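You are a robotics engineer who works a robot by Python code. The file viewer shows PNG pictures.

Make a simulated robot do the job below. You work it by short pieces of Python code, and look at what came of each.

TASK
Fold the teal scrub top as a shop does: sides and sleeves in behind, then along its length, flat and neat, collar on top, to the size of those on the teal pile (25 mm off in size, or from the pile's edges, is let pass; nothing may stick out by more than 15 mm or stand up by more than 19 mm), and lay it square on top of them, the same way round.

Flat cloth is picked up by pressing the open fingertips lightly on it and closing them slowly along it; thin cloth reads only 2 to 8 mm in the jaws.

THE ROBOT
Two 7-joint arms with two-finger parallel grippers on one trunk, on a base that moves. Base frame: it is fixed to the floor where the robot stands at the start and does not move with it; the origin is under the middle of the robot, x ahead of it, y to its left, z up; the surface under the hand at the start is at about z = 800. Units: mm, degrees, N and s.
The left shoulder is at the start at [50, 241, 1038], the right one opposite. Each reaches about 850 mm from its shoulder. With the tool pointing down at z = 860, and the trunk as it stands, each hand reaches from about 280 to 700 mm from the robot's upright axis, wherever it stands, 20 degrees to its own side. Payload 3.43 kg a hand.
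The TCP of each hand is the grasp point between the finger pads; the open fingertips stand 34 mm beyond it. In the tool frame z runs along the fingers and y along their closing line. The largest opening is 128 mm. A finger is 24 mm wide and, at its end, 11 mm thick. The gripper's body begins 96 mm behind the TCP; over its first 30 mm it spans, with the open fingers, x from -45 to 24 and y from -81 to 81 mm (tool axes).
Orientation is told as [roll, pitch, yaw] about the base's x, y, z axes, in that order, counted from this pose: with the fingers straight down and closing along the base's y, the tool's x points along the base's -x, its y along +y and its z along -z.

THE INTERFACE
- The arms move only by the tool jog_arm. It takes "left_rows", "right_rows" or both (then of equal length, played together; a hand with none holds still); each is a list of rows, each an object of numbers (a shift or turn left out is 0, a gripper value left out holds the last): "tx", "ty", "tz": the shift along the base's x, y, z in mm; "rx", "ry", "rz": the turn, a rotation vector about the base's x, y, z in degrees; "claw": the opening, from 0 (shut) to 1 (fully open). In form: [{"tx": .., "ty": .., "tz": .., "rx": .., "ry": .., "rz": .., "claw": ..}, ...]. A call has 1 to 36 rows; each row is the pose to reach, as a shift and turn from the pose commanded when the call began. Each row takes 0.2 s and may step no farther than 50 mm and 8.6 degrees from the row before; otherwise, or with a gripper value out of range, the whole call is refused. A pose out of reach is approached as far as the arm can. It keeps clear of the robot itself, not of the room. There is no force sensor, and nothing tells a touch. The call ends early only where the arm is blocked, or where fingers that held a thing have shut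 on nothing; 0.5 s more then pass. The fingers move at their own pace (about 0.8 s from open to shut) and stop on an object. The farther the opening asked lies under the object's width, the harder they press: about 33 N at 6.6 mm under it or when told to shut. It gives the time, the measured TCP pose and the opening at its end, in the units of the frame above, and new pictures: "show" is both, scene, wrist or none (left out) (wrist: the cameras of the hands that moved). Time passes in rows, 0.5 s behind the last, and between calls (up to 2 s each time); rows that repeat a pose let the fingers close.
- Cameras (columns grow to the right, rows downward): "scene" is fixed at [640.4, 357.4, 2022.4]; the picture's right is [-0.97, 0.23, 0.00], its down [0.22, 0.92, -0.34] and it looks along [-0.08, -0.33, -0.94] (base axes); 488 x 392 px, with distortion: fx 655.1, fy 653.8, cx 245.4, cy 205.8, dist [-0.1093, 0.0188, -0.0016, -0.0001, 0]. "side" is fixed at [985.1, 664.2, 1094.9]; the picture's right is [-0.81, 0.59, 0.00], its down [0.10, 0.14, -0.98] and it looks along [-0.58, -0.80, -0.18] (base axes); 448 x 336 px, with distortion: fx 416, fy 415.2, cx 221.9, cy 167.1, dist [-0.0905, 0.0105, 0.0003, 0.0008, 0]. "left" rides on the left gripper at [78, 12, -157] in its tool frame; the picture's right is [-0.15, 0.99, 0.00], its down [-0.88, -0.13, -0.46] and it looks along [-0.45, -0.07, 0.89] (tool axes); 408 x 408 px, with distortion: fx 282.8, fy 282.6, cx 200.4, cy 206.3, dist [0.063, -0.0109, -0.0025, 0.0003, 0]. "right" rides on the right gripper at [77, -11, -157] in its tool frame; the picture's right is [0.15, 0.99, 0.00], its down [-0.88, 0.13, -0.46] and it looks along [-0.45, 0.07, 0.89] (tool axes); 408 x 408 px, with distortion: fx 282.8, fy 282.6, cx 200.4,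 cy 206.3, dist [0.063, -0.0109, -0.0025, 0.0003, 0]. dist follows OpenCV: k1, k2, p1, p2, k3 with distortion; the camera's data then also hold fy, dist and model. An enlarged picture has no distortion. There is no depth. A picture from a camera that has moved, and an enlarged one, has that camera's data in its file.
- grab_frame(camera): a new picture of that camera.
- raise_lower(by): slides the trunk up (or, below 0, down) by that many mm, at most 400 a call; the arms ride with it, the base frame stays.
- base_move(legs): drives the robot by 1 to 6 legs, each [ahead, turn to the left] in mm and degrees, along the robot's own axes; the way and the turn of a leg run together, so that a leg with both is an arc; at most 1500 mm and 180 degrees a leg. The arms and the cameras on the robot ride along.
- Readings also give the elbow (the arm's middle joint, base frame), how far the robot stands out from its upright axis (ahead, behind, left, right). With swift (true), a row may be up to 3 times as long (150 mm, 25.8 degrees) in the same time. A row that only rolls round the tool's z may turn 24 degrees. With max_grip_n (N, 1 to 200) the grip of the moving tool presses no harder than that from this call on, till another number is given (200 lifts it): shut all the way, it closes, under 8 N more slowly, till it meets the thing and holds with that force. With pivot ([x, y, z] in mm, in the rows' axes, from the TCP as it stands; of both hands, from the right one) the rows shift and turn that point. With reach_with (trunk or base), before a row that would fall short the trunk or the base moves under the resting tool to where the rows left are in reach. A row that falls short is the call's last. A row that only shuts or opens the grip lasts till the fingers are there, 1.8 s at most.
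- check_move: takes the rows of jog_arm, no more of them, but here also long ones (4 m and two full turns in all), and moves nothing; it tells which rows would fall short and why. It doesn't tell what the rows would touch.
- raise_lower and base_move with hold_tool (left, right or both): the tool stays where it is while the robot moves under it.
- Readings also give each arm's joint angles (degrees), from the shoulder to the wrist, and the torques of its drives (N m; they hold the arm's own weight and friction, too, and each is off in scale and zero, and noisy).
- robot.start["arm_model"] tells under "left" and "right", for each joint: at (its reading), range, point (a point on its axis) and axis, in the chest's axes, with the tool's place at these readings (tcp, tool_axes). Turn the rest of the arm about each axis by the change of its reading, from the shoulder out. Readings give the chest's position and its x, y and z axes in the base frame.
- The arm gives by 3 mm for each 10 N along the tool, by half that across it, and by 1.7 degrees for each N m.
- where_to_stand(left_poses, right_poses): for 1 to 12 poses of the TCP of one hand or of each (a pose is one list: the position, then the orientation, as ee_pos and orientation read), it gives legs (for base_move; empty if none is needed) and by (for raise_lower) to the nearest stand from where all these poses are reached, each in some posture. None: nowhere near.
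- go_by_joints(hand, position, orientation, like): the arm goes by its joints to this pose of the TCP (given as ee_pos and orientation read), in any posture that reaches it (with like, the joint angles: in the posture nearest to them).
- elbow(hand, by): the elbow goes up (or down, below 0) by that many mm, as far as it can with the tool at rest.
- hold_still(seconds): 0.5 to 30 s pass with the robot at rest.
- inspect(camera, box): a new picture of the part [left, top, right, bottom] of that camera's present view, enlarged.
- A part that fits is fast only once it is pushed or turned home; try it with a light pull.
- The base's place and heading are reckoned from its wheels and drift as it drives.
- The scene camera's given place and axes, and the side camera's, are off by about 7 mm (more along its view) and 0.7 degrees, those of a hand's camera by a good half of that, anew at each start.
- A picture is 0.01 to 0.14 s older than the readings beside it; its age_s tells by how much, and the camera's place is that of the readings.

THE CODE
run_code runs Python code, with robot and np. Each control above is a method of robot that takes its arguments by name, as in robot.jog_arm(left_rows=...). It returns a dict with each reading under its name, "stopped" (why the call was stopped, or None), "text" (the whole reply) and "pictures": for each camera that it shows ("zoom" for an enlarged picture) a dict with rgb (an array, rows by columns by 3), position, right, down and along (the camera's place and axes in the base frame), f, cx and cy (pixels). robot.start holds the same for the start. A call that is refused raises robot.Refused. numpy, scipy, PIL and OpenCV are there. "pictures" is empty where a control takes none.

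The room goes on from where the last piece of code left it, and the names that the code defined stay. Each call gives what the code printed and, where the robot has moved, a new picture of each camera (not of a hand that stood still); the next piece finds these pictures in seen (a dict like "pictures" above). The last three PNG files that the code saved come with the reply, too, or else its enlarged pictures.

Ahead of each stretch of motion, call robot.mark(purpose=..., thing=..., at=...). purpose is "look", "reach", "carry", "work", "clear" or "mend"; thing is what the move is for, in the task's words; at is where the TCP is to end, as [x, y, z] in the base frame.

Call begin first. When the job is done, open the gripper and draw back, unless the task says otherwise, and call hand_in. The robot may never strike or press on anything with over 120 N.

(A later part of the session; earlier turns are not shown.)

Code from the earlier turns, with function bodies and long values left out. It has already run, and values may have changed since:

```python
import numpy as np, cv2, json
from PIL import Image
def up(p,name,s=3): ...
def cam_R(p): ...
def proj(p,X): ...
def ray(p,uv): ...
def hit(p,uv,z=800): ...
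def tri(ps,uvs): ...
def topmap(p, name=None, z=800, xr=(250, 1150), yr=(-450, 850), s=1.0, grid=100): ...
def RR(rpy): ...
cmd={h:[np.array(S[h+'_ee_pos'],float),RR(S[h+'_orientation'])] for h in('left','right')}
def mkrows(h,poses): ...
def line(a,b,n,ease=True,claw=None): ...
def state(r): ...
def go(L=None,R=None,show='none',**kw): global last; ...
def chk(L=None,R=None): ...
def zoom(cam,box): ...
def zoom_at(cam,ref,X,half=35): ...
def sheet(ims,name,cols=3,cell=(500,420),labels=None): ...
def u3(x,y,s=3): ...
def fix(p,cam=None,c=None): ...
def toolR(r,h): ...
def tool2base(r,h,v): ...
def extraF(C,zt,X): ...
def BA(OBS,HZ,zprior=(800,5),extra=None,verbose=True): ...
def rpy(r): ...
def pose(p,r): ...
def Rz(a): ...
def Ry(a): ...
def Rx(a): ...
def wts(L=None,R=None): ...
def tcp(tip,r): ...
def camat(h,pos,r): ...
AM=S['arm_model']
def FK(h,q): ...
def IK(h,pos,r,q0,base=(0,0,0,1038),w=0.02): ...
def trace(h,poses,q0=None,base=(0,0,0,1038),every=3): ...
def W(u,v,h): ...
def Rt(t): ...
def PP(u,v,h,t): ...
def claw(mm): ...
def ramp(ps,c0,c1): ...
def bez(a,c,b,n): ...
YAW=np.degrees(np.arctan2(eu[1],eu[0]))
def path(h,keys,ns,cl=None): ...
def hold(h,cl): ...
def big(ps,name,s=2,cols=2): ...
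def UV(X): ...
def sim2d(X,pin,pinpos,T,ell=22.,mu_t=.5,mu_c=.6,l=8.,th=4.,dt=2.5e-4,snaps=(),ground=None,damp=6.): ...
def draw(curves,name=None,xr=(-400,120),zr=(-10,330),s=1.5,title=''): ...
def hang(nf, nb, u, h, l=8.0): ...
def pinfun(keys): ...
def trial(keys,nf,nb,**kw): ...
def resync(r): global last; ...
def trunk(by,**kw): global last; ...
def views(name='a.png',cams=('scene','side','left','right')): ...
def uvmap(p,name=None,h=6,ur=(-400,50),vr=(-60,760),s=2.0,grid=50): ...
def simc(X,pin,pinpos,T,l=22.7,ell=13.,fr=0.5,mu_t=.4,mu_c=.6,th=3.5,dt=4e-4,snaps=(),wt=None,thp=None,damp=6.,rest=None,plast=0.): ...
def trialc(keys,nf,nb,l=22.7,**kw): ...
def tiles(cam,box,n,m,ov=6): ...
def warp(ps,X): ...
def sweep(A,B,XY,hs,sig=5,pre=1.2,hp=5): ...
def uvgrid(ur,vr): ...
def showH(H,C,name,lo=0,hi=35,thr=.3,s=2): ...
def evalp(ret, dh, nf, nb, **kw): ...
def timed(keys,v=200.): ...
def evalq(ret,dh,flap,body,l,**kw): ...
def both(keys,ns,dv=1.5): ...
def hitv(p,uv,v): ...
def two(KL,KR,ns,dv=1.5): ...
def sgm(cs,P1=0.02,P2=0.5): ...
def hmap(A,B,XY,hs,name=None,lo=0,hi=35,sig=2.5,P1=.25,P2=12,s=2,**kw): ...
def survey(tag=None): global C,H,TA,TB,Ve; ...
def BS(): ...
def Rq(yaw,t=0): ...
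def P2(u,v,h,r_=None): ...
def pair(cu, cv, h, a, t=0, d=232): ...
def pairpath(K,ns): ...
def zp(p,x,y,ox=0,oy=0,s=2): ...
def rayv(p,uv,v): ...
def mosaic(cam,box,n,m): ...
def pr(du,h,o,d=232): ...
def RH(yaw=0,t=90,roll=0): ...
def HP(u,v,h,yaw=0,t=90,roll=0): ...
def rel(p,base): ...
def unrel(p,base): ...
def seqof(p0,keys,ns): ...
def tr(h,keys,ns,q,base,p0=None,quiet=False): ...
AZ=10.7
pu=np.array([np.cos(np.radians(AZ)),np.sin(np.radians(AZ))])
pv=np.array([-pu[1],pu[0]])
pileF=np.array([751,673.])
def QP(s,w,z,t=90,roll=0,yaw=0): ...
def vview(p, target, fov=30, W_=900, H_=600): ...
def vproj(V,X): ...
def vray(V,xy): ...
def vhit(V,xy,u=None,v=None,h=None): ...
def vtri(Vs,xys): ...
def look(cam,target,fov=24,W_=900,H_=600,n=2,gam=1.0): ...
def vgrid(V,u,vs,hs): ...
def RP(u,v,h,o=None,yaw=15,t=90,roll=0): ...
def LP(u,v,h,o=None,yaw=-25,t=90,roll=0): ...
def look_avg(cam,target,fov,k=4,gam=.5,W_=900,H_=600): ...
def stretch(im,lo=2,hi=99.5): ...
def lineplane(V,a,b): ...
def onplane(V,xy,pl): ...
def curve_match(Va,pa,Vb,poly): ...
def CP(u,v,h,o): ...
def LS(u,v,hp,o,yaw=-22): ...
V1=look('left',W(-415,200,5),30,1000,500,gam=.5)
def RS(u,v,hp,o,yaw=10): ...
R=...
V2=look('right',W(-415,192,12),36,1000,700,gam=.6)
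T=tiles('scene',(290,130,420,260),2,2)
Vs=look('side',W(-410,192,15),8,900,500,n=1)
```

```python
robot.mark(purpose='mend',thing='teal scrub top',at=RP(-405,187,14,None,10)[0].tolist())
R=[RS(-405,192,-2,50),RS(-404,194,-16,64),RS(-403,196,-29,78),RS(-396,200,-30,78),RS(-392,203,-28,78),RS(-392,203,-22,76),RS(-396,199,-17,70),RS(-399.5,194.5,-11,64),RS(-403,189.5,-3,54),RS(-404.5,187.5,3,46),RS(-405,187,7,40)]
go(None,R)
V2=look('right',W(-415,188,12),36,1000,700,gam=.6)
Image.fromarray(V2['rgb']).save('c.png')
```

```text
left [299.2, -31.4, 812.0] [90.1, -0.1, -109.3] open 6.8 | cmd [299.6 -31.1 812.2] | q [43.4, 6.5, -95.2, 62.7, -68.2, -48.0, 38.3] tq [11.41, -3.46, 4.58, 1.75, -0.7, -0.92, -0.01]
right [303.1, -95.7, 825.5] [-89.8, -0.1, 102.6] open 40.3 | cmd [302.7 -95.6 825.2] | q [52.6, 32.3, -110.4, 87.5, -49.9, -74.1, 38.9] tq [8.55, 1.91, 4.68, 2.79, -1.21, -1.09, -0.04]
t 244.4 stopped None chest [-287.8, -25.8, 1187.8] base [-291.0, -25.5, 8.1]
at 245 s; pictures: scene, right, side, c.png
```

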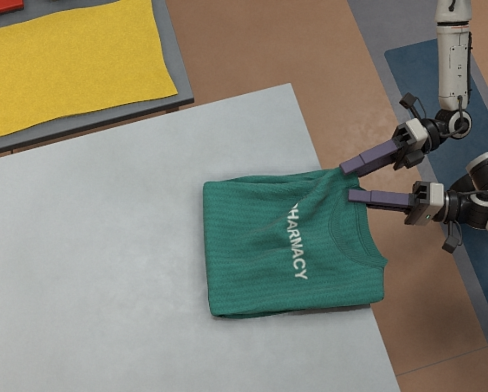

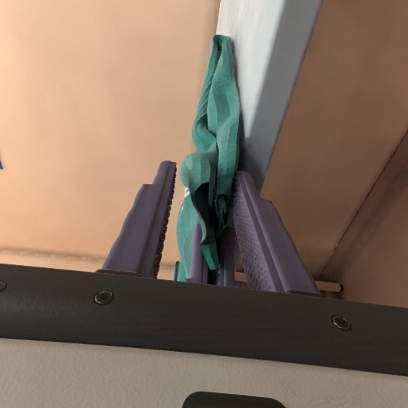

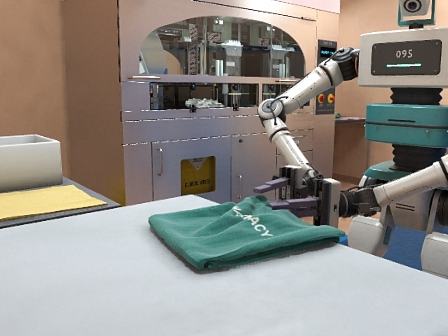

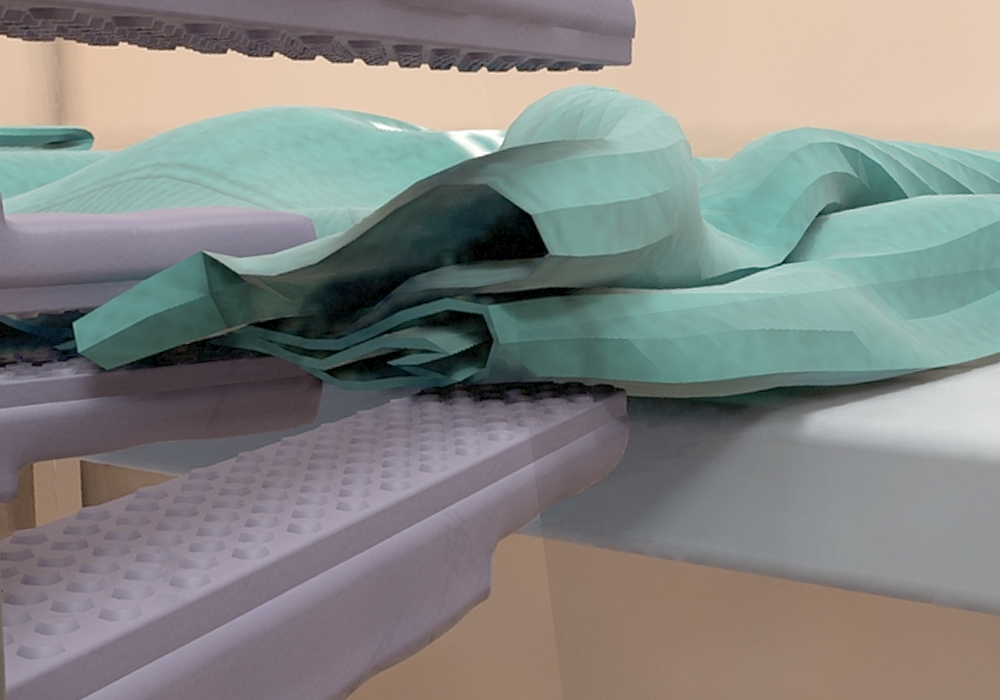

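```python
print([np.round(vhit(V2,(492,335),u=u),0).tolist() for u in(-424,-428,-432)],[np.round(vhit(V2,(545,240),u=u),0).tolist() for u in(-434,-438)])
robot.mark(purpose='reach',thing='teal scrub top',at=RP(-405,187,15,None,10)[0].tolist())
go(None,[RS(-405,187,7,31),RS(-405,187,8,22),RS(-405,187,8,15),RP(-405,187,15,None,10)+(0,)])
V2=look('right',W(-415,188,12),36,1000,700,gam=.6)
Image.fromarray(V2['rgb']).save('c.png')
```

```text
[[-424.0, 183.0, 15.0], [-428.0, 181.0, 16.0], [-432.0, 178.0, 17.0]] [[-434.0, 170.0, 28.0], [-438.0, 167.0, 28.0]]
left [299.3, -31.3, 812.3] [90.1, -0.1, -109.3] open 6.8 | cmd [299.6 -31.1 812.2] | q [43.4, 6.5, -95.2, 62.7, -68.3, -48.1, 38.4] tq [10.94, -3.21, 3.82, 1.68, -0.61, -0.63, -0.01]
right [302.7, -95.7, 813.0] [-89.8, -0.1, 102.6] open 8.3 | cmd [302.7 -95.6 813.2] | q [51.3, 31.1, -110.5, 84.8, -50.9, -73.9, 40.4] tq [8.95, 1.74, 4.83, 2.73, -1.55, -1.34, -0.06]
t 246.2 stopped None chest [-287.8, -25.8, 1187.8] base [-291.0, -25.5, 8.1]
at 246 s; pictures: scene, right, side, c.png
```

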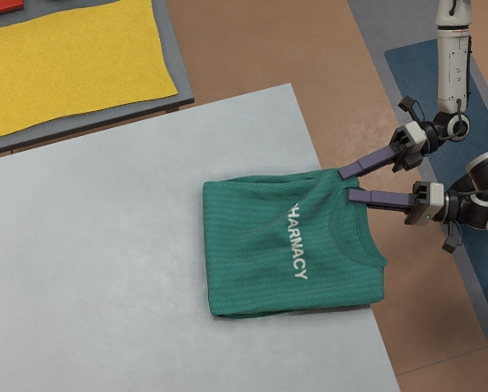

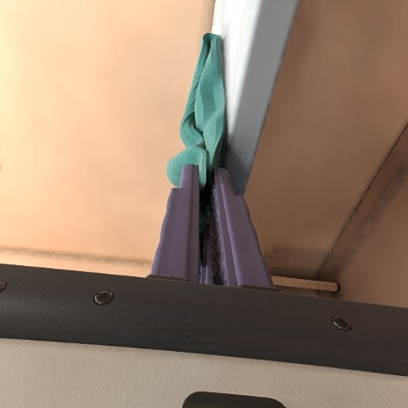

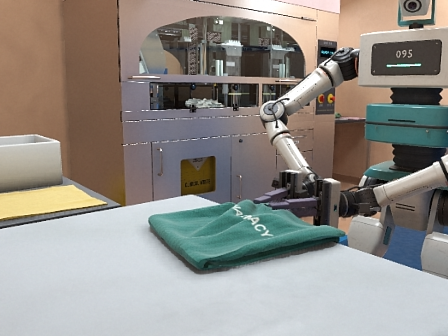

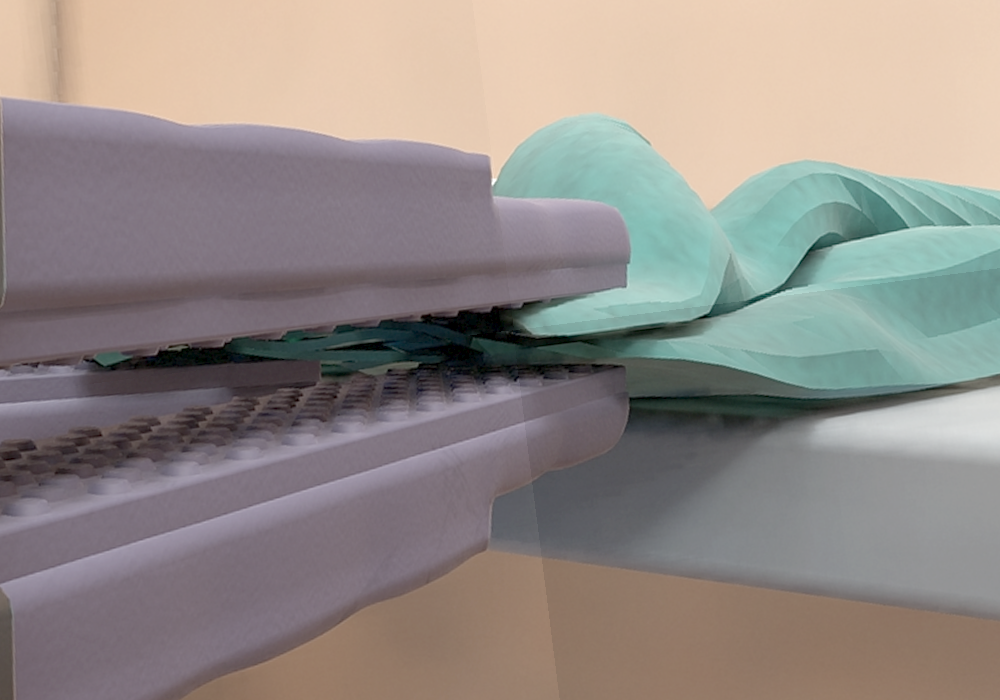

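```python
robot.mark(purpose='reach',thing='teal scrub top',at=LP(-440,427,6,None,-2)[0].tolist())
go([LP(-407,233,14,24,-22)])
a=LP(-407,233,14,None,-22)
L=ramp(seqof(a,[LP(-425,241,11,None,-22),LP(-466,262,8,None,-21),LP(-482,320,6,None,-15),LP(-474,385,6,None,-8),LP(-458,416,6,None,-4),LP(-440,427,6,None,-2)],[1,2,2,2,1,1]),claw(28),claw(66))
go(L)
T=tiles('scene',(180,130,420,340),3,3)
uvmap(T,'b.png',h=15,ur=(-500,-40),vr=(80,500),s=2.2,grid=50)
V1=look_avg('left',W(-398,428,8),30,k=3,gam=.55,W_=1000,H_=600); V2=look_avg('right',W(-398,428,8),24,k=3,gam=.6,W_=1000,H_=400)
Image.fromarray(np.vstack([V1['rgb'],V2['rgb']])).save('c.png')
```

```text
left [298.9, -31.3, 811.7] [90.1, -0.2, -109.3] open 24.1 | cmd [299.6 -31.1 812.2] | q [43.3, 6.5, -95.2, 62.6, -68.4, -48.1, 38.5] tq [12.25, -3.02, 4.35, 2.33, -0.75, -0.91, -0.06]
right [302.9, -95.8, 813.6] [-89.9, -0.1, 102.6] open 8.3 | cmd [302.7 -95.6 813.2] | q [51.3, 31.1, -110.4, 84.8, -50.9, -73.9, 40.4] tq [8.0, 1.79, 4.48, 2.68, -1.17, -1.06, -0.1]
t 247.2 stopped None chest [-287.8, -25.8, 1187.8] base [-291.0, -25.5, 8.1]
left [255.7, 149.5, 803.9] [89.8, 0.0, -89.4] open 65.9 | cmd [255.7 149.5 804.2] | q [37.1, 26.4, -91.7, 81.5, -62.3, -64.6, 31.6] tq [9.56, 0.02, 4.68, 2.95, -0.89, -0.91, -0.07]
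right [302.9, -95.9, 813.3] [-89.8, -0.1, 102.6] open 8.3 | cmd [302.7 -95.6 813.2] | q [51.2, 31.0, -110.5, 84.5, -51.0, -73.9, 40.6] tq [8.37, 1.19, 4.65, 2.25, -1.22, -1.03, -0.08]
t 249.5 stopped None chest [-287.7, -26.0, 1188.8] base [-291.0, -25.6, 8.1]
at 250 s; pictures: scene, left, side, b.png, c.png
```

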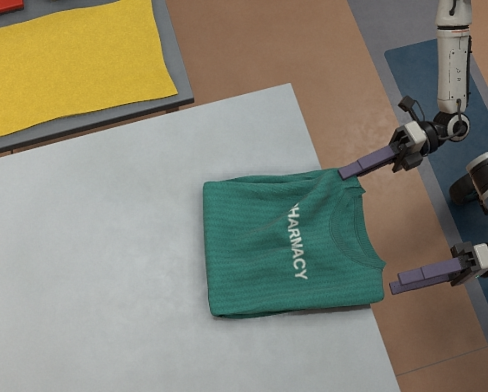

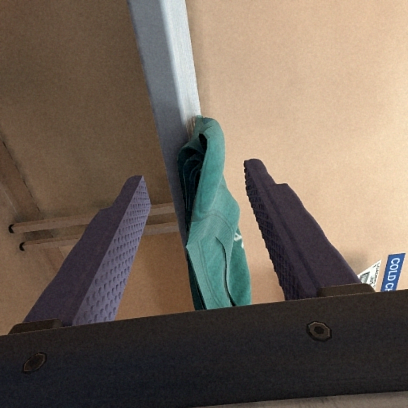

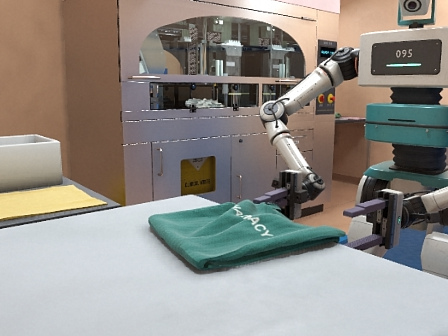

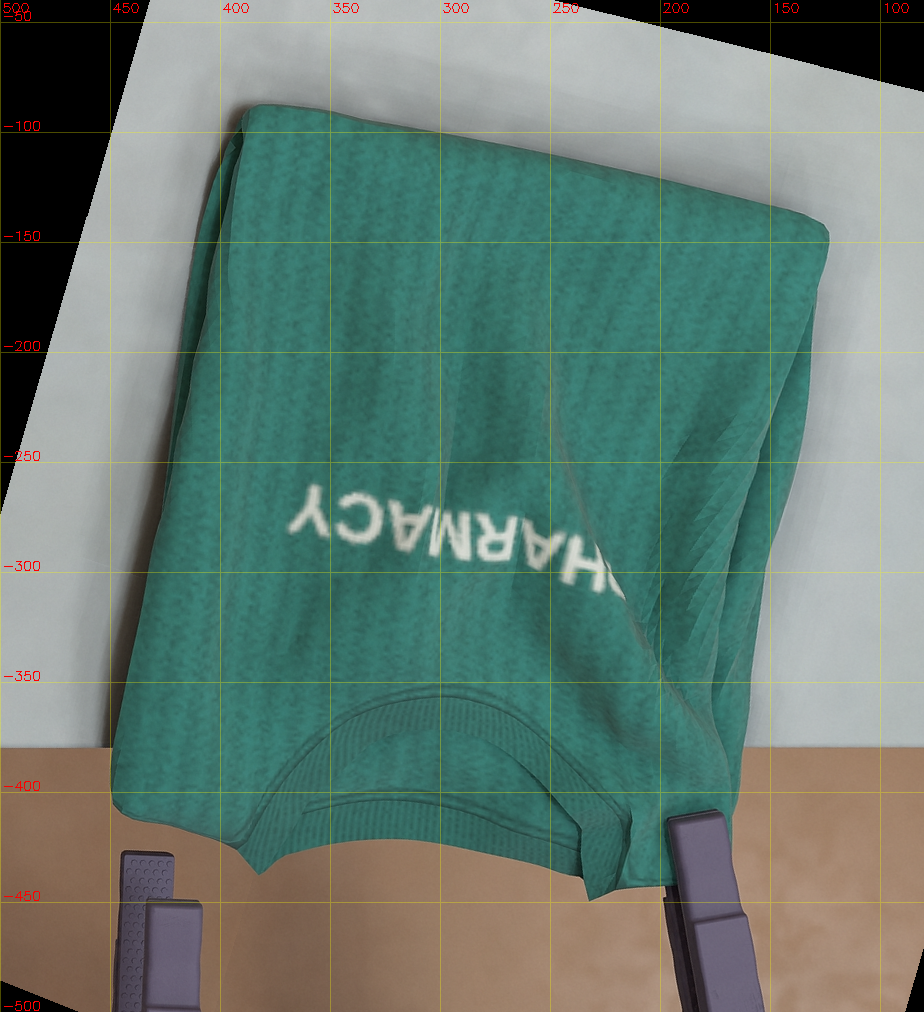

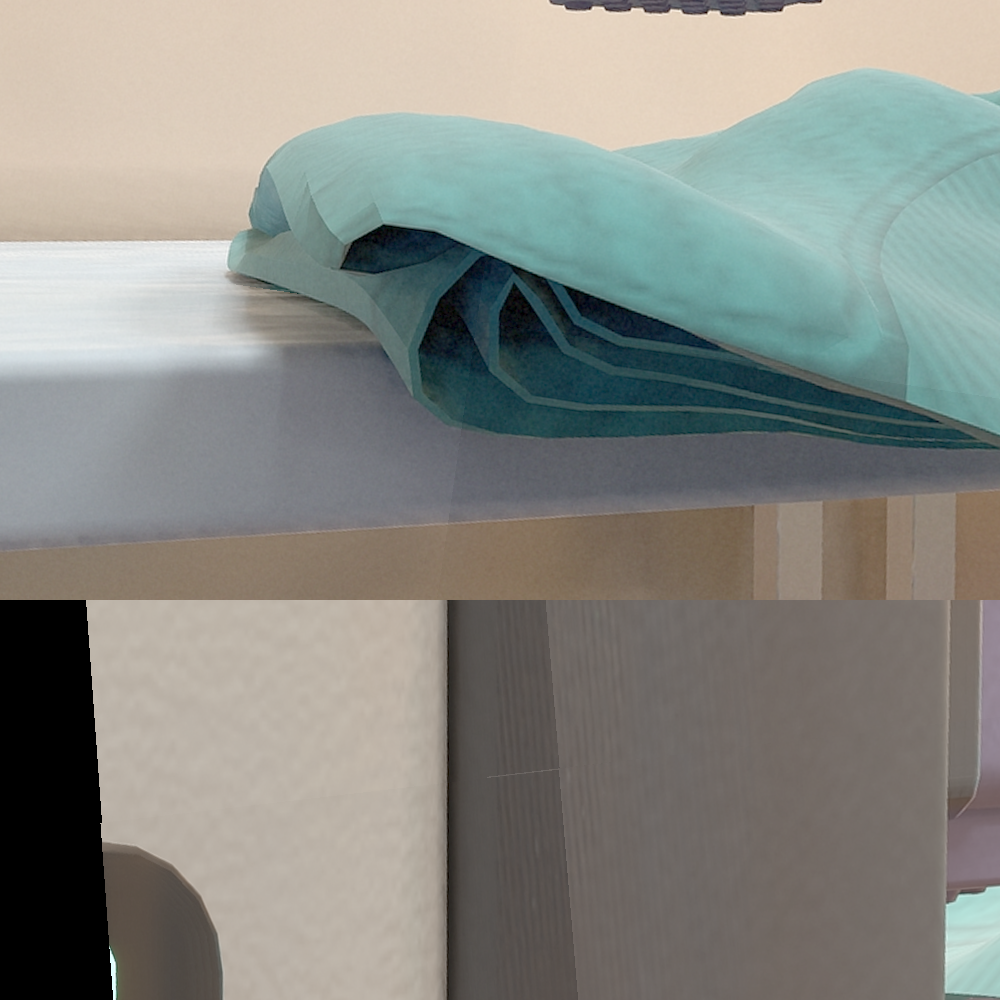

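```python
Va=V1
robot.mark(purpose='reach',thing='teal scrub top',at=LP(-387,425,8,None,-2)[0].tolist())
go([p[:2]+(claw(66),) for p in line(LP(-440,427,6,None,-2),LP(-390,425,8,None,-2),4)])
Vb=look_avg('left',W(-398,428,8),36,k=3,gam=.55,W_=1000,H_=600)
Image.fromarray(Vb['rgb']).save('c.png')
```

```text
left [305.5, 149.6, 806.5] [89.8, -0.1, -89.4] open 65.9 | cmd [305.7 149.9 806.2] | q [40.5, 21.7, -89.6, 71.7, -61.4, -58.5, 34.5] tq [11.24, -0.3, 4.46, 2.07, -0.88, -0.82, -0.02]
right [302.7, -95.7, 813.4] [-89.8, -0.1, 102.6] open 8.3 | cmd [302.7 -95.6 813.2] | q [51.2, 31.0, -110.5, 84.5, -51.0, -73.9, 40.5] tq [8.52, 1.77, 4.47, 2.56, -1.15, -1.06, -0.1]
t 250.8 stopped None chest [-287.9, -25.8, 1188.8] base [-291.0, -25.5, 8.1]
at 251 s; pictures: scene, left, side, c.png
```

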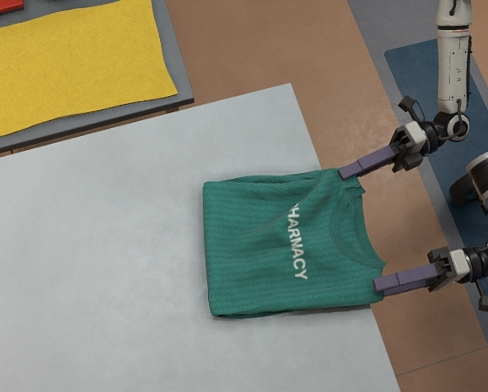

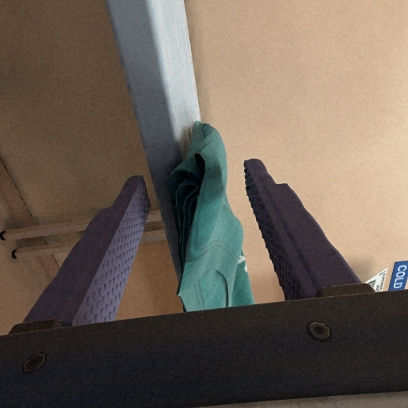

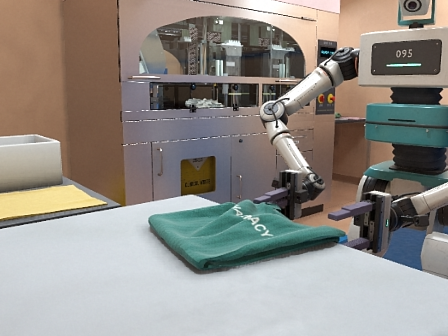

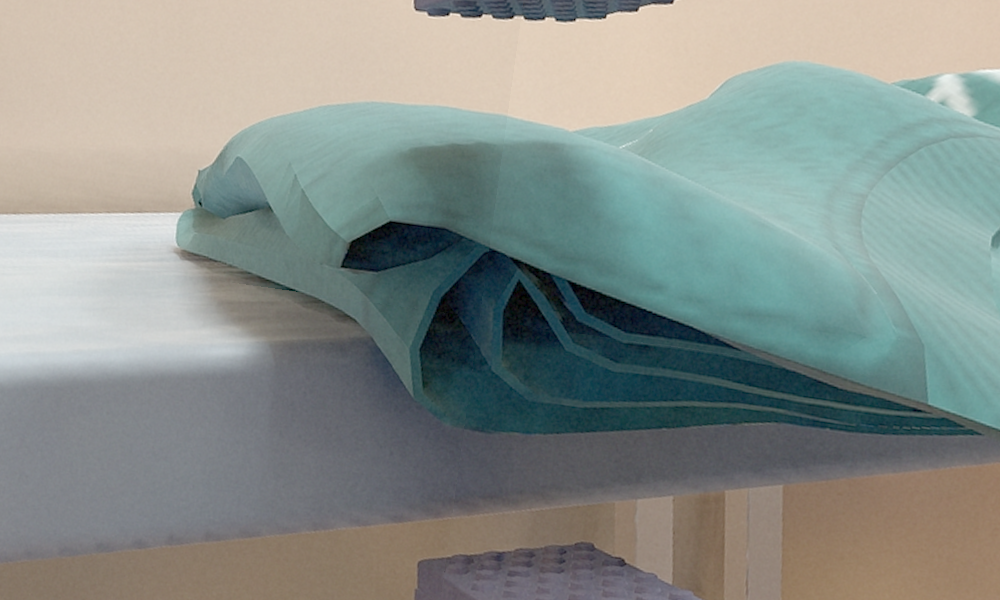

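```python
for nm,a,b in [('T corner',(342,267),(342,266)),('T top',(384,224),(389,222)),('H loop',(413,350),(415,350)),('H loop low',(415,393),(417,394)),('inner',(494,366),(498,368)),('inner2',(530,401),(533,401)),('G kink',(566,350),(569,346)),('G kink2',(579,321),(581,317)),('junction',(908,350),(924,345))]:
    print(nm,vtri([Va,Vb],[a,b]))
for xy in[(100,365),(100,548),(480,432),(620,432)]: print(xy,[vhit(Vb,xy,u=u).round(1).tolist() for u in(-381.5,-395)])
```

```text
T corner (array([-400.9,  448.8,   12.6]), [0.2, 0.2])
T top (array([-407.3,  445.6,   17.7]), [0.1, 0.1])
H loop (array([-399.3,  439.5,    2.5]), [0.3, 0.3])
H loop low (array([-398.4,  439. ,   -2.8]), [0.3, 0.3])
inner (array([-4.024e+02,  4.303e+02,  4.000e-01]), [0.1, 0.1])
inner2 (array([-400.4,  424.9,   -4.2]), [0.2, 0.2])
G kink (array([-400.4,  420.1,    2.1]), [0.3, 0.3])
G kink2 (array([-400. ,  418.2,    5.5]), [0.2, 0.2])
junction (array([-424.1,  386.1,    3. ]), [0.3, 0.3])
(100, 365) [[-381.5, 472.2, 0.6], [-395.0, 474.6, 2.3]]
(100, 548) [[-381.5, 472.7, -21.2], [-395.0, 475.0, -17.9]]
(480, 432) [[-381.5, 423.3, -10.8], [-395.0, 429.3, -8.3]]
(620, 432) [[-381.5, 402.4, -12.3], [-395.0, 409.9, -9.7]]
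at 251 s; pictures: none, as the robot has not moved
```

```python
robot.mark(purpose='reach',thing='teal scrub top',at=LP(-387,427,9,None,0)[0].tolist())
L=[LS(-386.5,426.5,-22,62,-1),LS(-385,427,-15,54,0),LS(-385,427,-9,46,0),LS(-385.5,427,-3,38,0),LS(-386,427,1,30,0),LS(-386.5,427,2,22,0),LS(-387,427,3,15,0),LP(-387,427,10,None,0)+(0,)]
go(L)
Vb=look_avg('left',W(-398,428,8),36,k=3,gam=.5,W_=1000,H_=600)
Image.fromarray(Vb['rgb']).save('c.png')
T=tiles('scene',(180,130,420,340),3,3)
uvmap(T,'b.png',h=15,ur=(-500,-40),vr=(80,500),s=2.2,grid=50);
```

```text
left [308.2, 150.7, 808.4] [89.8, -0.1, -87.5] open 7.6 | cmd [308.7 150.8 808.2] | q [40.1, 20.6, -88.5, 71.2, -60.3, -59.6, 32.9] tq [11.55, -0.37, 4.36, 1.89, -0.89, -0.79, 0.02]
right [302.7, -95.8, 813.4] [-89.8, -0.1, 102.6] open 8.3 | cmd [302.7 -95.6 813.2] | q [51.2, 31.0, -110.5, 84.5, -51.0, -73.9, 40.6] tq [8.49, 1.58, 4.65, 2.44, -1.19, -1.04, -0.06]
t 258.0 stopped None chest [-287.8, -25.8, 1188.8] base [-291.0, -25.5, 8.1]
at 258 s; pictures: scene, left, side, c.png, b.png
```

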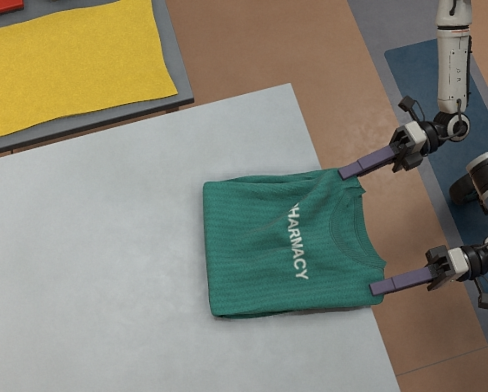

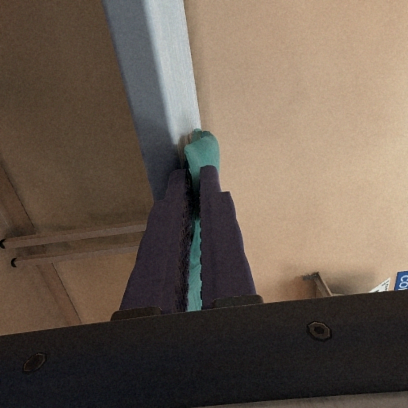

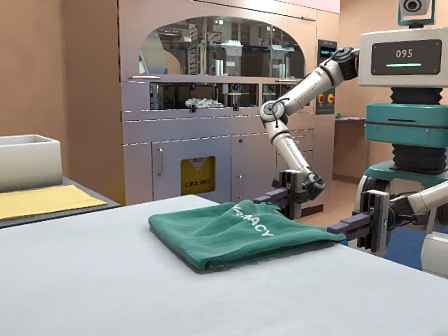

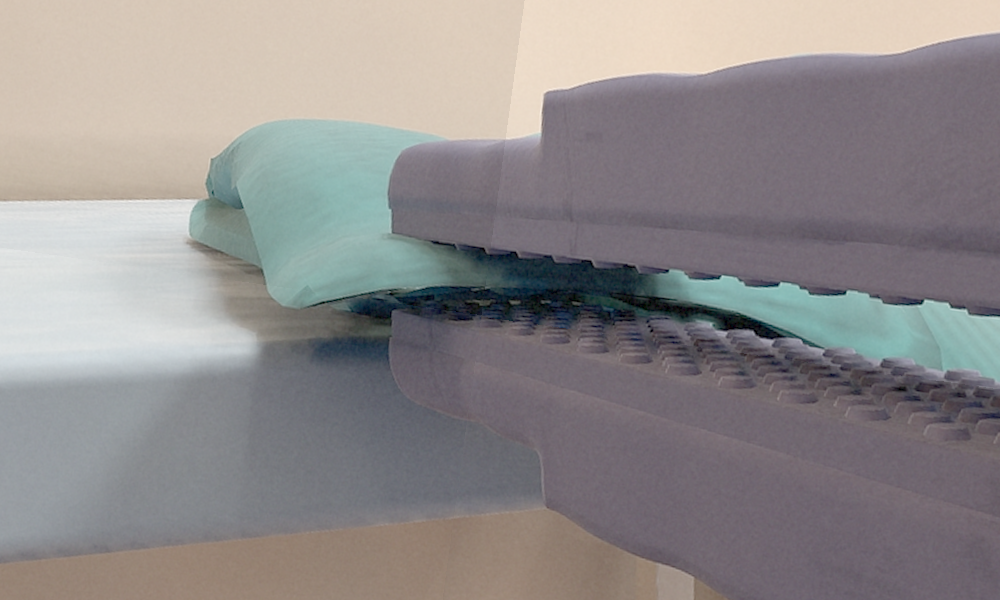

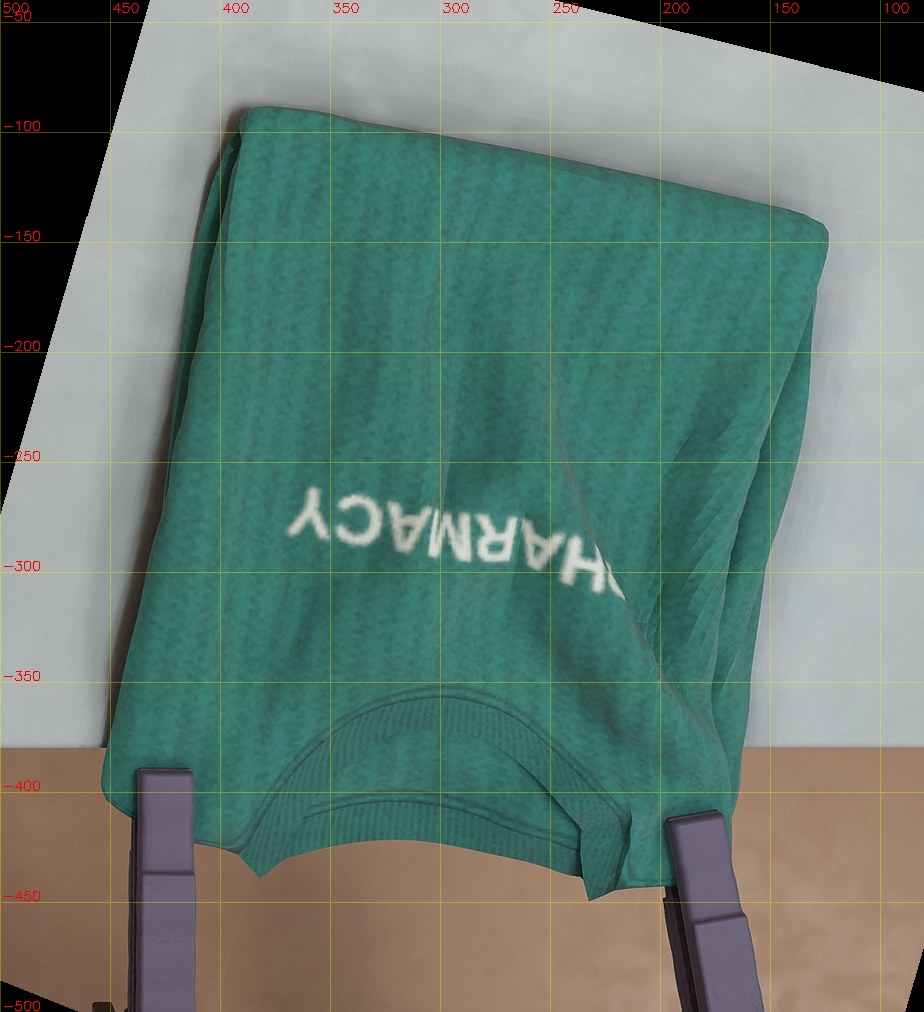

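```python
PSI=(6.2,16.2); HW=120.5; DA=4
def PP(c,az,phi,phic=None,hw=None,psi=None,da=None):
    hw=HW if hw is None else hw; psi=PSI if psi is None else psi; da=DA if da is None else da; phic=phi if phic is None else phic
    out=[]
    for sg,ps,roll in((1,psi[0],0),(-1,psi[1],180)):
        r_=Rz(az)*Ry(phi)*Rz(ps)*Ry(-90)*Rz(-90+roll)
        tip=np.asarray(c,float)+(Rz(az)*Ry(phic)).apply([-sg*da,sg*hw,0])
        out.append((tcp(tip,r_),r_))
    return out
def PC(s,w,z): return np.r_[pileF+s*pu+w*pv,z]
c0=(W(-405,187,15)+W(-387,427,10))/2; az0=YAW-6.2
p=PP(c0,az0,0)
for h,q in zip(('left','right'),p): print(h,(q[0]-cmd[h][0]).round(1),np.degrees((q[1]*cmd[h][1].inv()).magnitude()).round(1))
print({h:np.array(AM[h]['range']).tolist() for h in AM})
def keyrows(K,ns,p0=None):
    ps=[PP(*k) for k in K]
    a=p0 or (tuple(cmd['left']),tuple(cmd['right']))
    return seqof(a[0],[p[0] for p in ps],ns),seqof(a[1],[p[1] for p in ps],ns)
for ph in(30,45,60):
    print('phi',ph)
    K=[(W(-380,305,70),az0,15,25),(W(-345,305,170),az0,ph*.7,50),(W(-320,305,280),az0,ph,75),(W(-305,305,345),az0,ph,90),(W(-305,305,400),az0,ph,90)]
    L,R=keyrows(K,[3,4,4,3,3])
    qL=trace('left',L,base=BS(),every=4); qR=trace('right',R,base=BS(),every=4)
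```

```text
left [0.  0.2 2.5] 0.0
right [-0.  -0.2 -2.5] 0.0
{'left': [[-66.0, 170.0], [-23.0, 147.0], [-147.0, 147.0], [2.0, 144.0], [-164.0, 164.0], [-115.0, 115.0], [-172.0, 172.0]], 'right': [[-66.0, 170.0], [-23.0, 147.0], [-147.0, 147.0], [2.0, 144.0], [-164.0, 164.0], [-115.0, 115.0], [-172.0, 172.0]]}
phi 30
l 0 [315. 150. 832.] err 0.0 q [43, 24, -87, 80, -49, -58, 22] elb [-90. 354. 976.]
l 4 [345. 150. 931.] err 0.0 q [59, 28, -83, 95, -11, -61, -5] elb [ -51.  382. 1044.]
l 8 [ 378.  152. 1041.] err 0.0 q [74, 26, -77, 93, 17, -66, -23] elb [ -16.  378. 1115.]
l 12 [ 403.  153. 1142.] err 0.0 q [87, 21, -72, 83, 35, -71, -36] elb [   6.  356. 1177.]
l 16 [ 408.  153. 1219.] err 0.0 q [94, 18, -68, 76, 42, -74, -43] elb [  12.  340. 1219.]
r 0 [308. -96. 834.] err 0.0 q [55, 35, -109, 92, -44, -71, 36] elb [  31. -386. 1031.]
r 4 [337. -96. 926.] err 0.0 q [71, 43, -104, 108, -13, -62, 20] elb [  49. -419. 1108.]
r 8 [ 367.  -95. 1034.] err 0.0 q [89, 45, -100, 110, 19, -58, 4] elb [  57. -426. 1182.]
r 12 [ 389.  -94. 1134.] err 0.0 q [102, 43, -95, 103, 44, -59, -12] elb [  58. -418. 1237.]
r 16 [ 394.  -94. 1210.] err 0.0 q [109, 41, -91, 97, 56, -62, -21] elb [  55. -408. 1270.]
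phi 45
l 0 [315. 150. 832.] err 0.0 q [43, 24, -87, 80, -49, -58, 22] elb [-90. 354. 976.]
l 4 [346. 150. 934.] err 0.0 q [62, 28, -83, 95, -1, -62, -11] elb [ -43.  382. 1056.]
l 8 [ 382.  151. 1047.] err 0.0 q [80, 22, -75, 85, 36, -72, -35] elb [1.000e+00 3.600e+02 1.143e+03]
l 12 [ 408.  152. 1149.] err 0.0 q [93, 13, -69, 65, 50, -79, -51] elb [  22.  315. 1211.]
l 16 [ 414.  152. 1226.] err 0.0 q [101, 8, -66, 53, 54, -82, -58] elb [  23.  287. 1258.]
r 0 [308. -96. 834.] err 0.0 q [55, 35, -109, 92, -44, -71, 36] elb [  31. -386. 1031.]
r 4 [338. -96. 929.] err 0.0 q [75, 43, -104, 109, -4, -60, 16] elb [  51. -421. 1121.]
r 8 [ 371.  -95. 1040.] err 0.0 q [95, 43, -99, 104, 43, -56, -8] elb [  60. -420. 1208.]
r 12 [ 395.  -94. 1141.] err 0.0 q [105, 38, -92, 90, 69, -63, -27] elb [  65. -397. 1256.]
r 16 [ 399.  -94. 1217.] err 0.0 q [112, 35, -88, 81, 77, -69, -35] elb [  64. -380. 1288.]
phi 60
l 0 [315. 150. 832.] err 0.0 q [43, 24, -87, 80, -49, -58, 22] elb [-90. 354. 976.]
l 4 [348. 150. 936.] err 0.0 q [64, 27, -82, 94, 8, -64, -16] elb [ -35.  380. 1069.]
l 8 [ 387.  151. 1053.] err 0.0 q [85, 16, -72, 71, 49, -78, -47] elb [  18.  327. 1167.]
l 12 [ 415.  152. 1155.] err 0.0 q [101, -3, -67, 29, 60, -84, -70] elb [  30.  229. 1256.]
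l 14 [ 421.  152. 1195.] err 4.2 q [109, -12, -65, 8, 61, -81, -81] elb [  16.  177. 1294.]
l 15 [ 421.  152. 1213.] err 8.3 q [110, -12, -64, 8, 61, -82, -81] elb [  13.  177. 1301.]
l 16 [ 421.  152. 1231.] err 12.8 q [112, -12, -63, 8, 60, -83, -81] elb [  10.  178. 1309.]
r 0 [308. -96. 834.] err 0.0 q [55, 35, -109, 92, -44, -71, 36] elb [  31. -386. 1031.]
r 4 [340. -97. 931.] err 0.0 q [78, 44, -104, 109, 6, -58, 13] elb [  54. -422. 1135.]
r 8 [ 376.  -96. 1045.] err 0.0 q [98, 40, -96, 93, 66, -59, -22] elb [  67. -405. 1222.]
r 12 [ 401.  -95. 1146.] err 0.0 q [106, 31, -88, 70, 87, -73, -41] elb [  79. -360. 1266.]
r 16 [ 406.  -94. 1222.] err 0.0 q [112, 25, -85, 58, 91, -80, -48] elb [  77. -331. 1301.]
at 258 s; pictures: none, as the robot has not moved
```

```python
K=[(W(-380,305,70),az0,15,25),(W(-345,305,170),az0,30,50),(W(-320,305,280),az0,40,75),(W(-305,305,345),az0,40,90),(W(-305,305,400),az0,40,90)]
L,R=keyrows(K,[3,4,4,3,3]); qL0=trace('left',L,base=BS(),every=40); qR0=trace('right',R,base=BS(),every=40)
def test(base,ph,quiet=True,sf=20):
    p0=(unrel(L[-1],base),unrel(R[-1],base))
    K=[(PC(-200,0,1200),AZ,ph,90),(PC(sf,0,1165),AZ,ph,90),(PC(sf,0,1128),AZ,ph,90),(PC(-140,0,1000),AZ,min(ph,35),60),(PC(-303,0,853),AZ,21,10),(PC(-350,0,860),AZ,21,10)]
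    l,r=keyrows(K,[4,5,1,4,4,1],p0); res=[]
    for h,ps,q in(('left',l,qL0),('right',r,qR0)):
        es=[];els=[];qs=[]
        for p in ps: q,e,el=IK(h,p[0],p[1],q,base); es.append(e); els.append(el); qs.append(q)
        qs=np.array(qs); els=np.array(els)
        res.append((round(max(es),1),int(qs[:,3].min()),els[:,2].min().round()))
        if not quiet:
            for p,e,el,q in zip(ps,es,els,qs): print(h[0],p[0].round(),round(e,1),q.round().astype(int).tolist(),el.round())
    return res
for b in[(150,150,23,1188),(150,150,30,1188),(150,150,23,1228),(170,150,28,1228),(170,180,28,1228)]:
    for ph in(10,25,40): print(b,ph,test(b,ph))
```

```text
l 0 [315. 150. 832.] err 0.0 q [43, 24, -87, 80, -49, -58, 22] elb [-90. 354. 976.]
l 16 [ 412.  153. 1224.] err 0.0 q [99, 12, -67, 62, 51, -79, -53] elb [  20.  308. 1244.]
r 0 [308. -96. 834.] err 0.0 q [55, 35, -109, 92, -44, -71, 36] elb [  31. -386. 1031.]
r 16 [ 397.  -94. 1215.] err 0.0 q [111, 37, -90, 87, 71, -66, -30] elb [  60. -391. 1283.]
(150, 150, 23, 1188) 10 [(np.float64(0.0), 74, np.float64(1061.0)), (np.float64(0.0), 56, np.float64(977.0))]
(150, 150, 23, 1188) 25 [(np.float64(0.0), 64, np.float64(1140.0)), (np.float64(0.0), 46, np.float64(977.0))]
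(150, 150, 23, 1188) 40 [(np.float64(0.0), 42, np.float64(1143.0)), (np.float64(2.8), 21, np.float64(977.0))]
(150, 150, 30, 1188) 10 [(np.float64(0.0), 64, np.float64(1042.0)), (np.float64(0.0), 67, np.float64(1026.0))]
(150, 150, 30, 1188) 25 [(np.float64(0.0), 52, np.float64(1049.0)), (np.float64(0.0), 59, np.float64(1026.0))]
(150, 150, 30, 1188) 40 [(np.float64(0.1), 16, np.float64(1047.0)), (np.float64(0.0), 42, np.float64(1026.0))]
(150, 150, 23, 1228) 10 [(np.float64(0.0), 73, np.float64(1065.0)), (np.float64(0.0), 54, np.float64(1005.0))]
(150, 150, 23, 1228) 25 [(np.float64(0.0), 66, np.float64(1167.0)), (np.float64(0.0), 49, np.float64(1005.0))]
(150, 150, 23, 1228) 40 [(np.float64(0.0), 48, np.float64(1174.0)), (np.float64(0.0), 26, np.float64(1005.0))]
(170, 150, 28, 1228) 10 [(np.float64(0.0), 72, np.float64(1062.0)), (np.float64(0.0), 66, np.float64(1010.0))]
(170, 150, 28, 1228) 25 [(np.float64(0.0), 65, np.float64(1064.0)), (np.float64(0.0), 62, np.float64(1010.0))]
(170, 150, 28, 1228) 40 [(np.float64(0.0), 46, np.float64(1063.0)), (np.float64(0.0), 48, np.float64(1010.0))]
(170, 180, 28, 1228) 10 [(np.float64(0.0), 78, np.float64(1067.0)), (np.float64(0.0), 76, np.float64(1037.0))]
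(170, 180, 28, 1228) 25 [(np.float64(0.0), 72, np.float64(1150.0)), (np.float64(0.0), 72, np.float64(1037.0))]
(170, 180, 28, 1228) 40 [(np.float64(0.0), 54, np.float64(1158.0)), (np.float64(0.0), 60, np.float64(1037.0))]
at 258 s; pictures: none, as the robot has not moved
```

```python
print(test((150,150,24,1228),35,quiet=False))
```

```text
l [ 707.  570. 1253.] 0.0 [94, 29, -64, 83, 53, -82, -51] [ 297.  627. 1258.]
l [ 640.  628. 1243.] 0.0 [90, 45, -61, 97, 57, -80, -54] [ 224.  674. 1239.]
l [ 573.  687. 1233.] 0.0 [86, 62, -57, 105, 64, -74, -59] [ 139.  699. 1227.]
l [ 506.  746. 1223.] 0.0 [82, 78, -56, 108, 74, -65, -69] [  51.  698. 1228.]
l [ 549.  754. 1216.] 0.0 [83, 70, -58, 100, 70, -64, -70] [  93.  701. 1223.]
l [ 592.  762. 1209.] 0.0 [83, 62, -60, 92, 67, -63, -72] [ 134.  699. 1220.]
l [ 635.  770. 1202.] 0.0 [84, 55, -61, 82, 65, -61, -75] [ 175.  691. 1219.]
l [ 679.  778. 1195.] 0.0 [86, 47, -62, 70, 64, -58, -79] [ 217.  677. 1221.]
l [ 722.  786. 1188.] 0.0 [88, 37, -63, 54, 65, -55, -86] [ 262.  655. 1227.]
l [ 722.  786. 1151.] 0.0 [84, 39, -63, 57, 64, -51, -84] [ 255.  658. 1209.]
l [ 682.  779. 1119.] 0.0 [77, 48, -63, 72, 61, -50, -76] [ 207.  679. 1189.]
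l [ 642.  771. 1087.] 0.0 [71, 56, -64, 83, 58, -47, -70] [ 161.  690. 1177.]
l [ 602.  764. 1055.] 0.0 [65, 64, -64, 93, 55, -43, -64] [ 118.  696. 1172.]
l [ 563.  756. 1023.] 0.0 [59, 71, -65, 101, 50, -38, -57] [  78.  696. 1174.]
l [521. 748. 984.] 0.0 [47, 78, -64, 107, 32, -28, -40] [  37.  691. 1178.]
l [480. 741. 944.] 0.0 [29, 82, -58, 110, -2, -21, -9] [   8.  685. 1181.]
l [438. 733. 905.] 0.0 [15, 84, -57, 110, -44, -24, 31] [  -6.  680. 1184.]
l [397. 725. 866.] 0.0 [8, 83, -62, 107, -70, -34, 54] [ -11.  677. 1176.]
l [351. 716. 873.] 0.0 [4, 90, -66, 111, -75, -42, 60] [ -20.  678. 1210.]
r [ 759.  329. 1244.] 0.0 [112, 29, -90, 95, 64, -71, -14] [ 585.  -68. 1334.]
r [ 690.  387. 1235.] 0.0 [113, 18, -91, 97, 61, -77, -2] [ 578.   -9. 1346.]
r [ 621.  445. 1225.] 0.0 [114, 4, -91, 94, 59, -83, 8] [ 554.   62. 1355.]
r [ 552.  503. 1215.] 0.0 [115, -11, -91, 85, 58, -87, 13] [ 511.  133. 1354.]
r [ 596.  511. 1208.] 0.0 [113, -9, -93, 80, 57, -82, 9] [ 521.  127. 1344.]
r [ 639.  520. 1201.] 0.0 [110, -8, -95, 74, 56, -76, 4] [ 528.  126. 1332.]
r [ 682.  528. 1194.] 0.0 [108, -9, -96, 66, 55, -71, -2] [ 531.  129. 1319.]
r [ 725.  536. 1187.] 0.0 [105, -10, -97, 55, 56, -65, -9] [ 529.  137. 1305.]
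r [ 769.  544. 1180.] 0.0 [102, -14, -96, 40, 58, -58, -18] [ 519.  156. 1288.]
r [ 769.  544. 1143.] 0.0 [99, -14, -99, 43, 54, -57, -14] [ 525.  153. 1272.]
r [ 730.  537. 1111.] 0.0 [98, -10, -101, 57, 49, -61, -2] [ 537.  139. 1267.]
r [ 691.  529. 1079.] 0.0 [97, -9, -103, 67, 44, -66, 8] [ 542.  134. 1259.]
r [ 652.  522. 1047.] 0.0 [95, -9, -105, 74, 40, -70, 15] [ 541.  137. 1247.]
r [ 613.  515. 1015.] 0.0 [92, -11, -108, 79, 36, -75, 22] [ 537.  144. 1233.]
r [573. 507. 977.] 0.0 [88, -15, -113, 82, 30, -81, 30] [ 523.  159. 1210.]
r [532. 499. 940.] 0.0 [83, -20, -119, 82, 24, -86, 37] [ 501.  177. 1182.]
r [492. 492. 902.] 0.0 [70, -22, -120, 79, 12, -93, 35] [ 476.  178. 1122.]
r [451. 484. 864.] 0.0 [52, -22, -117, 72, -8, -97, 28] [ 434.  160. 1047.]
r [405. 475. 871.] 0.0 [40, -22, -111, 74, -22, -101, 20] [ 399.  146. 1011.]
[(np.float64(0.0), 54, np.float64(1172.0)), (np.float64(0.0), 40, np.float64(1011.0))]
at 258 s; pictures: none, as the robot has not moved
```

```python
K=[(W(-392,306,30),az0,5,8),(W(-380,305,70),az0,15,25),(W(-345,303,170),az0,28,50),(W(-322,301,265),az0,36,75),(W(-312,300,315),az0,40,90),(W(-308,300,345),az0,40,90),(W(-308,300,365),az0,40,90)]
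L,R=keyrows(K,[2,2,4,4,4,3,2])
robot.mark(purpose='carry',thing='teal scrub top',at=L[-1][0].tolist())
r=go([p[:2]+(0,) for p in L],[p[:2]+(0,) for p in R])
print(r['left_elbow'],r['right_elbow'])
Vs=look('side',W(-300,300,215),34,900,900,n=2)
Vc=look('scene',W(-300,300,250),24,900,900,n=2)
Image.fromarray(np.hstack([Vs['rgb'],Vc['rgb']])).save('c.png')
```

```text
left [408.4, 146.9, 1188.8] [50.2, 4.1, -88.6] open 7.6 | cmd [ 408.8  147.4 1188.9] | q [94.5, 13.0, -66.9, 67.2, 47.3, -79.1, -49.4] tq [16.62, 0.51, 5.73, -0.01, -0.9, 0.48, 0.05]
right [394.8, -98.6, 1180.2] [-51.3, -10.5, 99.1] open 8.3 | cmd [ 394.5  -99.  1180.1] | q [109.8, 39.6, -93.0, 91.4, 67.7, -62.3, -26.4] tq [10.26, -1.29, 6.35, -0.83, -1.07, 0.66, -0.03]
t 262.7 stopped None chest [-287.7, -25.8, 1187.6] base [-291.0, -25.5, 8.1]
[21.0, 315.0, 1220.0] [57.0, -403.0, 1272.0]
at 265 s; pictures: scene, right, left, side, c.png
```

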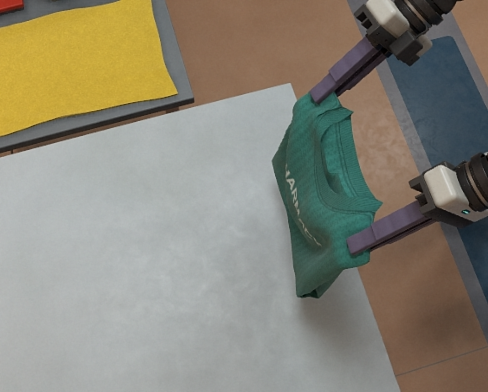

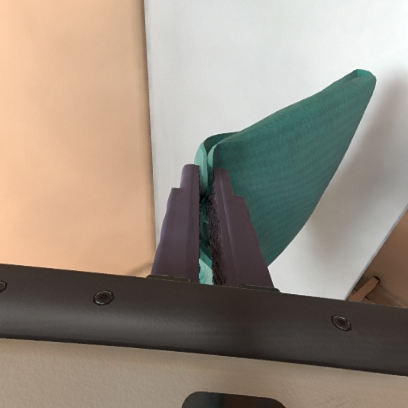

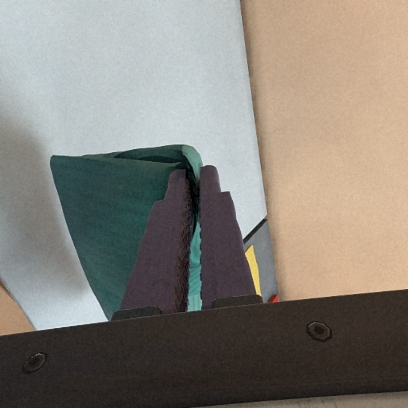

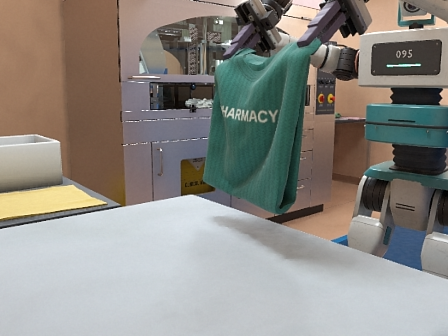

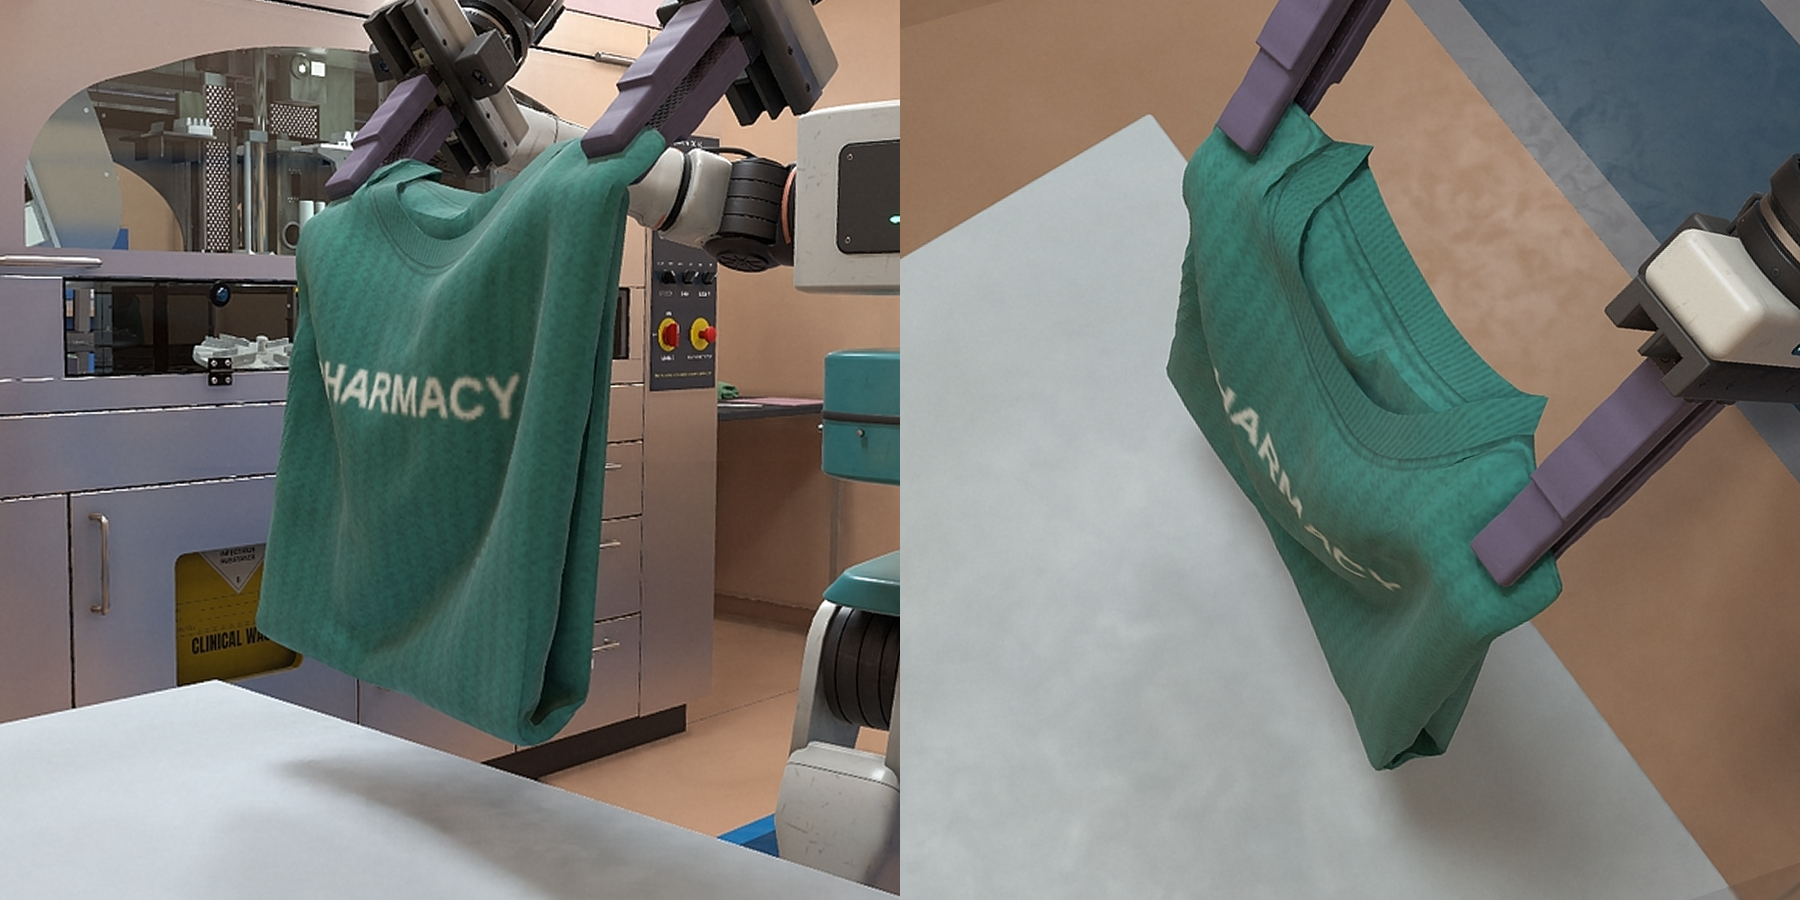

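```python
print('LB',vtri([Vs,Vc],[(522,738),(480,768)]),'LB back',vtri([Vs,Vc],[(584,700),(545,752)]),'RB',vtri([Vs,Vc],[(258,622),(268,372)]))
print('Ltip',vtri([Vs,Vc],[(588,156),(610,587)]),'Lcorner',vtri([Vs,Vc],[(668,140),(661,592)]))
V1=look('left',W(-308,330,215),72,900,900,gam=.6); V2=look('right',W(-308,270,215),72,900,900,gam=.6)
Image.fromarray(np.hstack([V1['rgb'],V2['rgb']])).save('c.png')
```

```text
LB (array([-245. ,  409.9,   81.2]), [0.3, 0.3]) LB back (array([-276.2,  424.9,   97.8]), [0.8, 0.8]) RB (array([-274.3,  148.5,   95.1]), [0.3, 0.3])
Ltip (array([-288.3,  423.6,  371. ]), [8.2, 8.2]) Lcorner (array([-308.7,  446. ,  378.5]), [0.8, 0.8])
at 265 s; pictures: c.png
```

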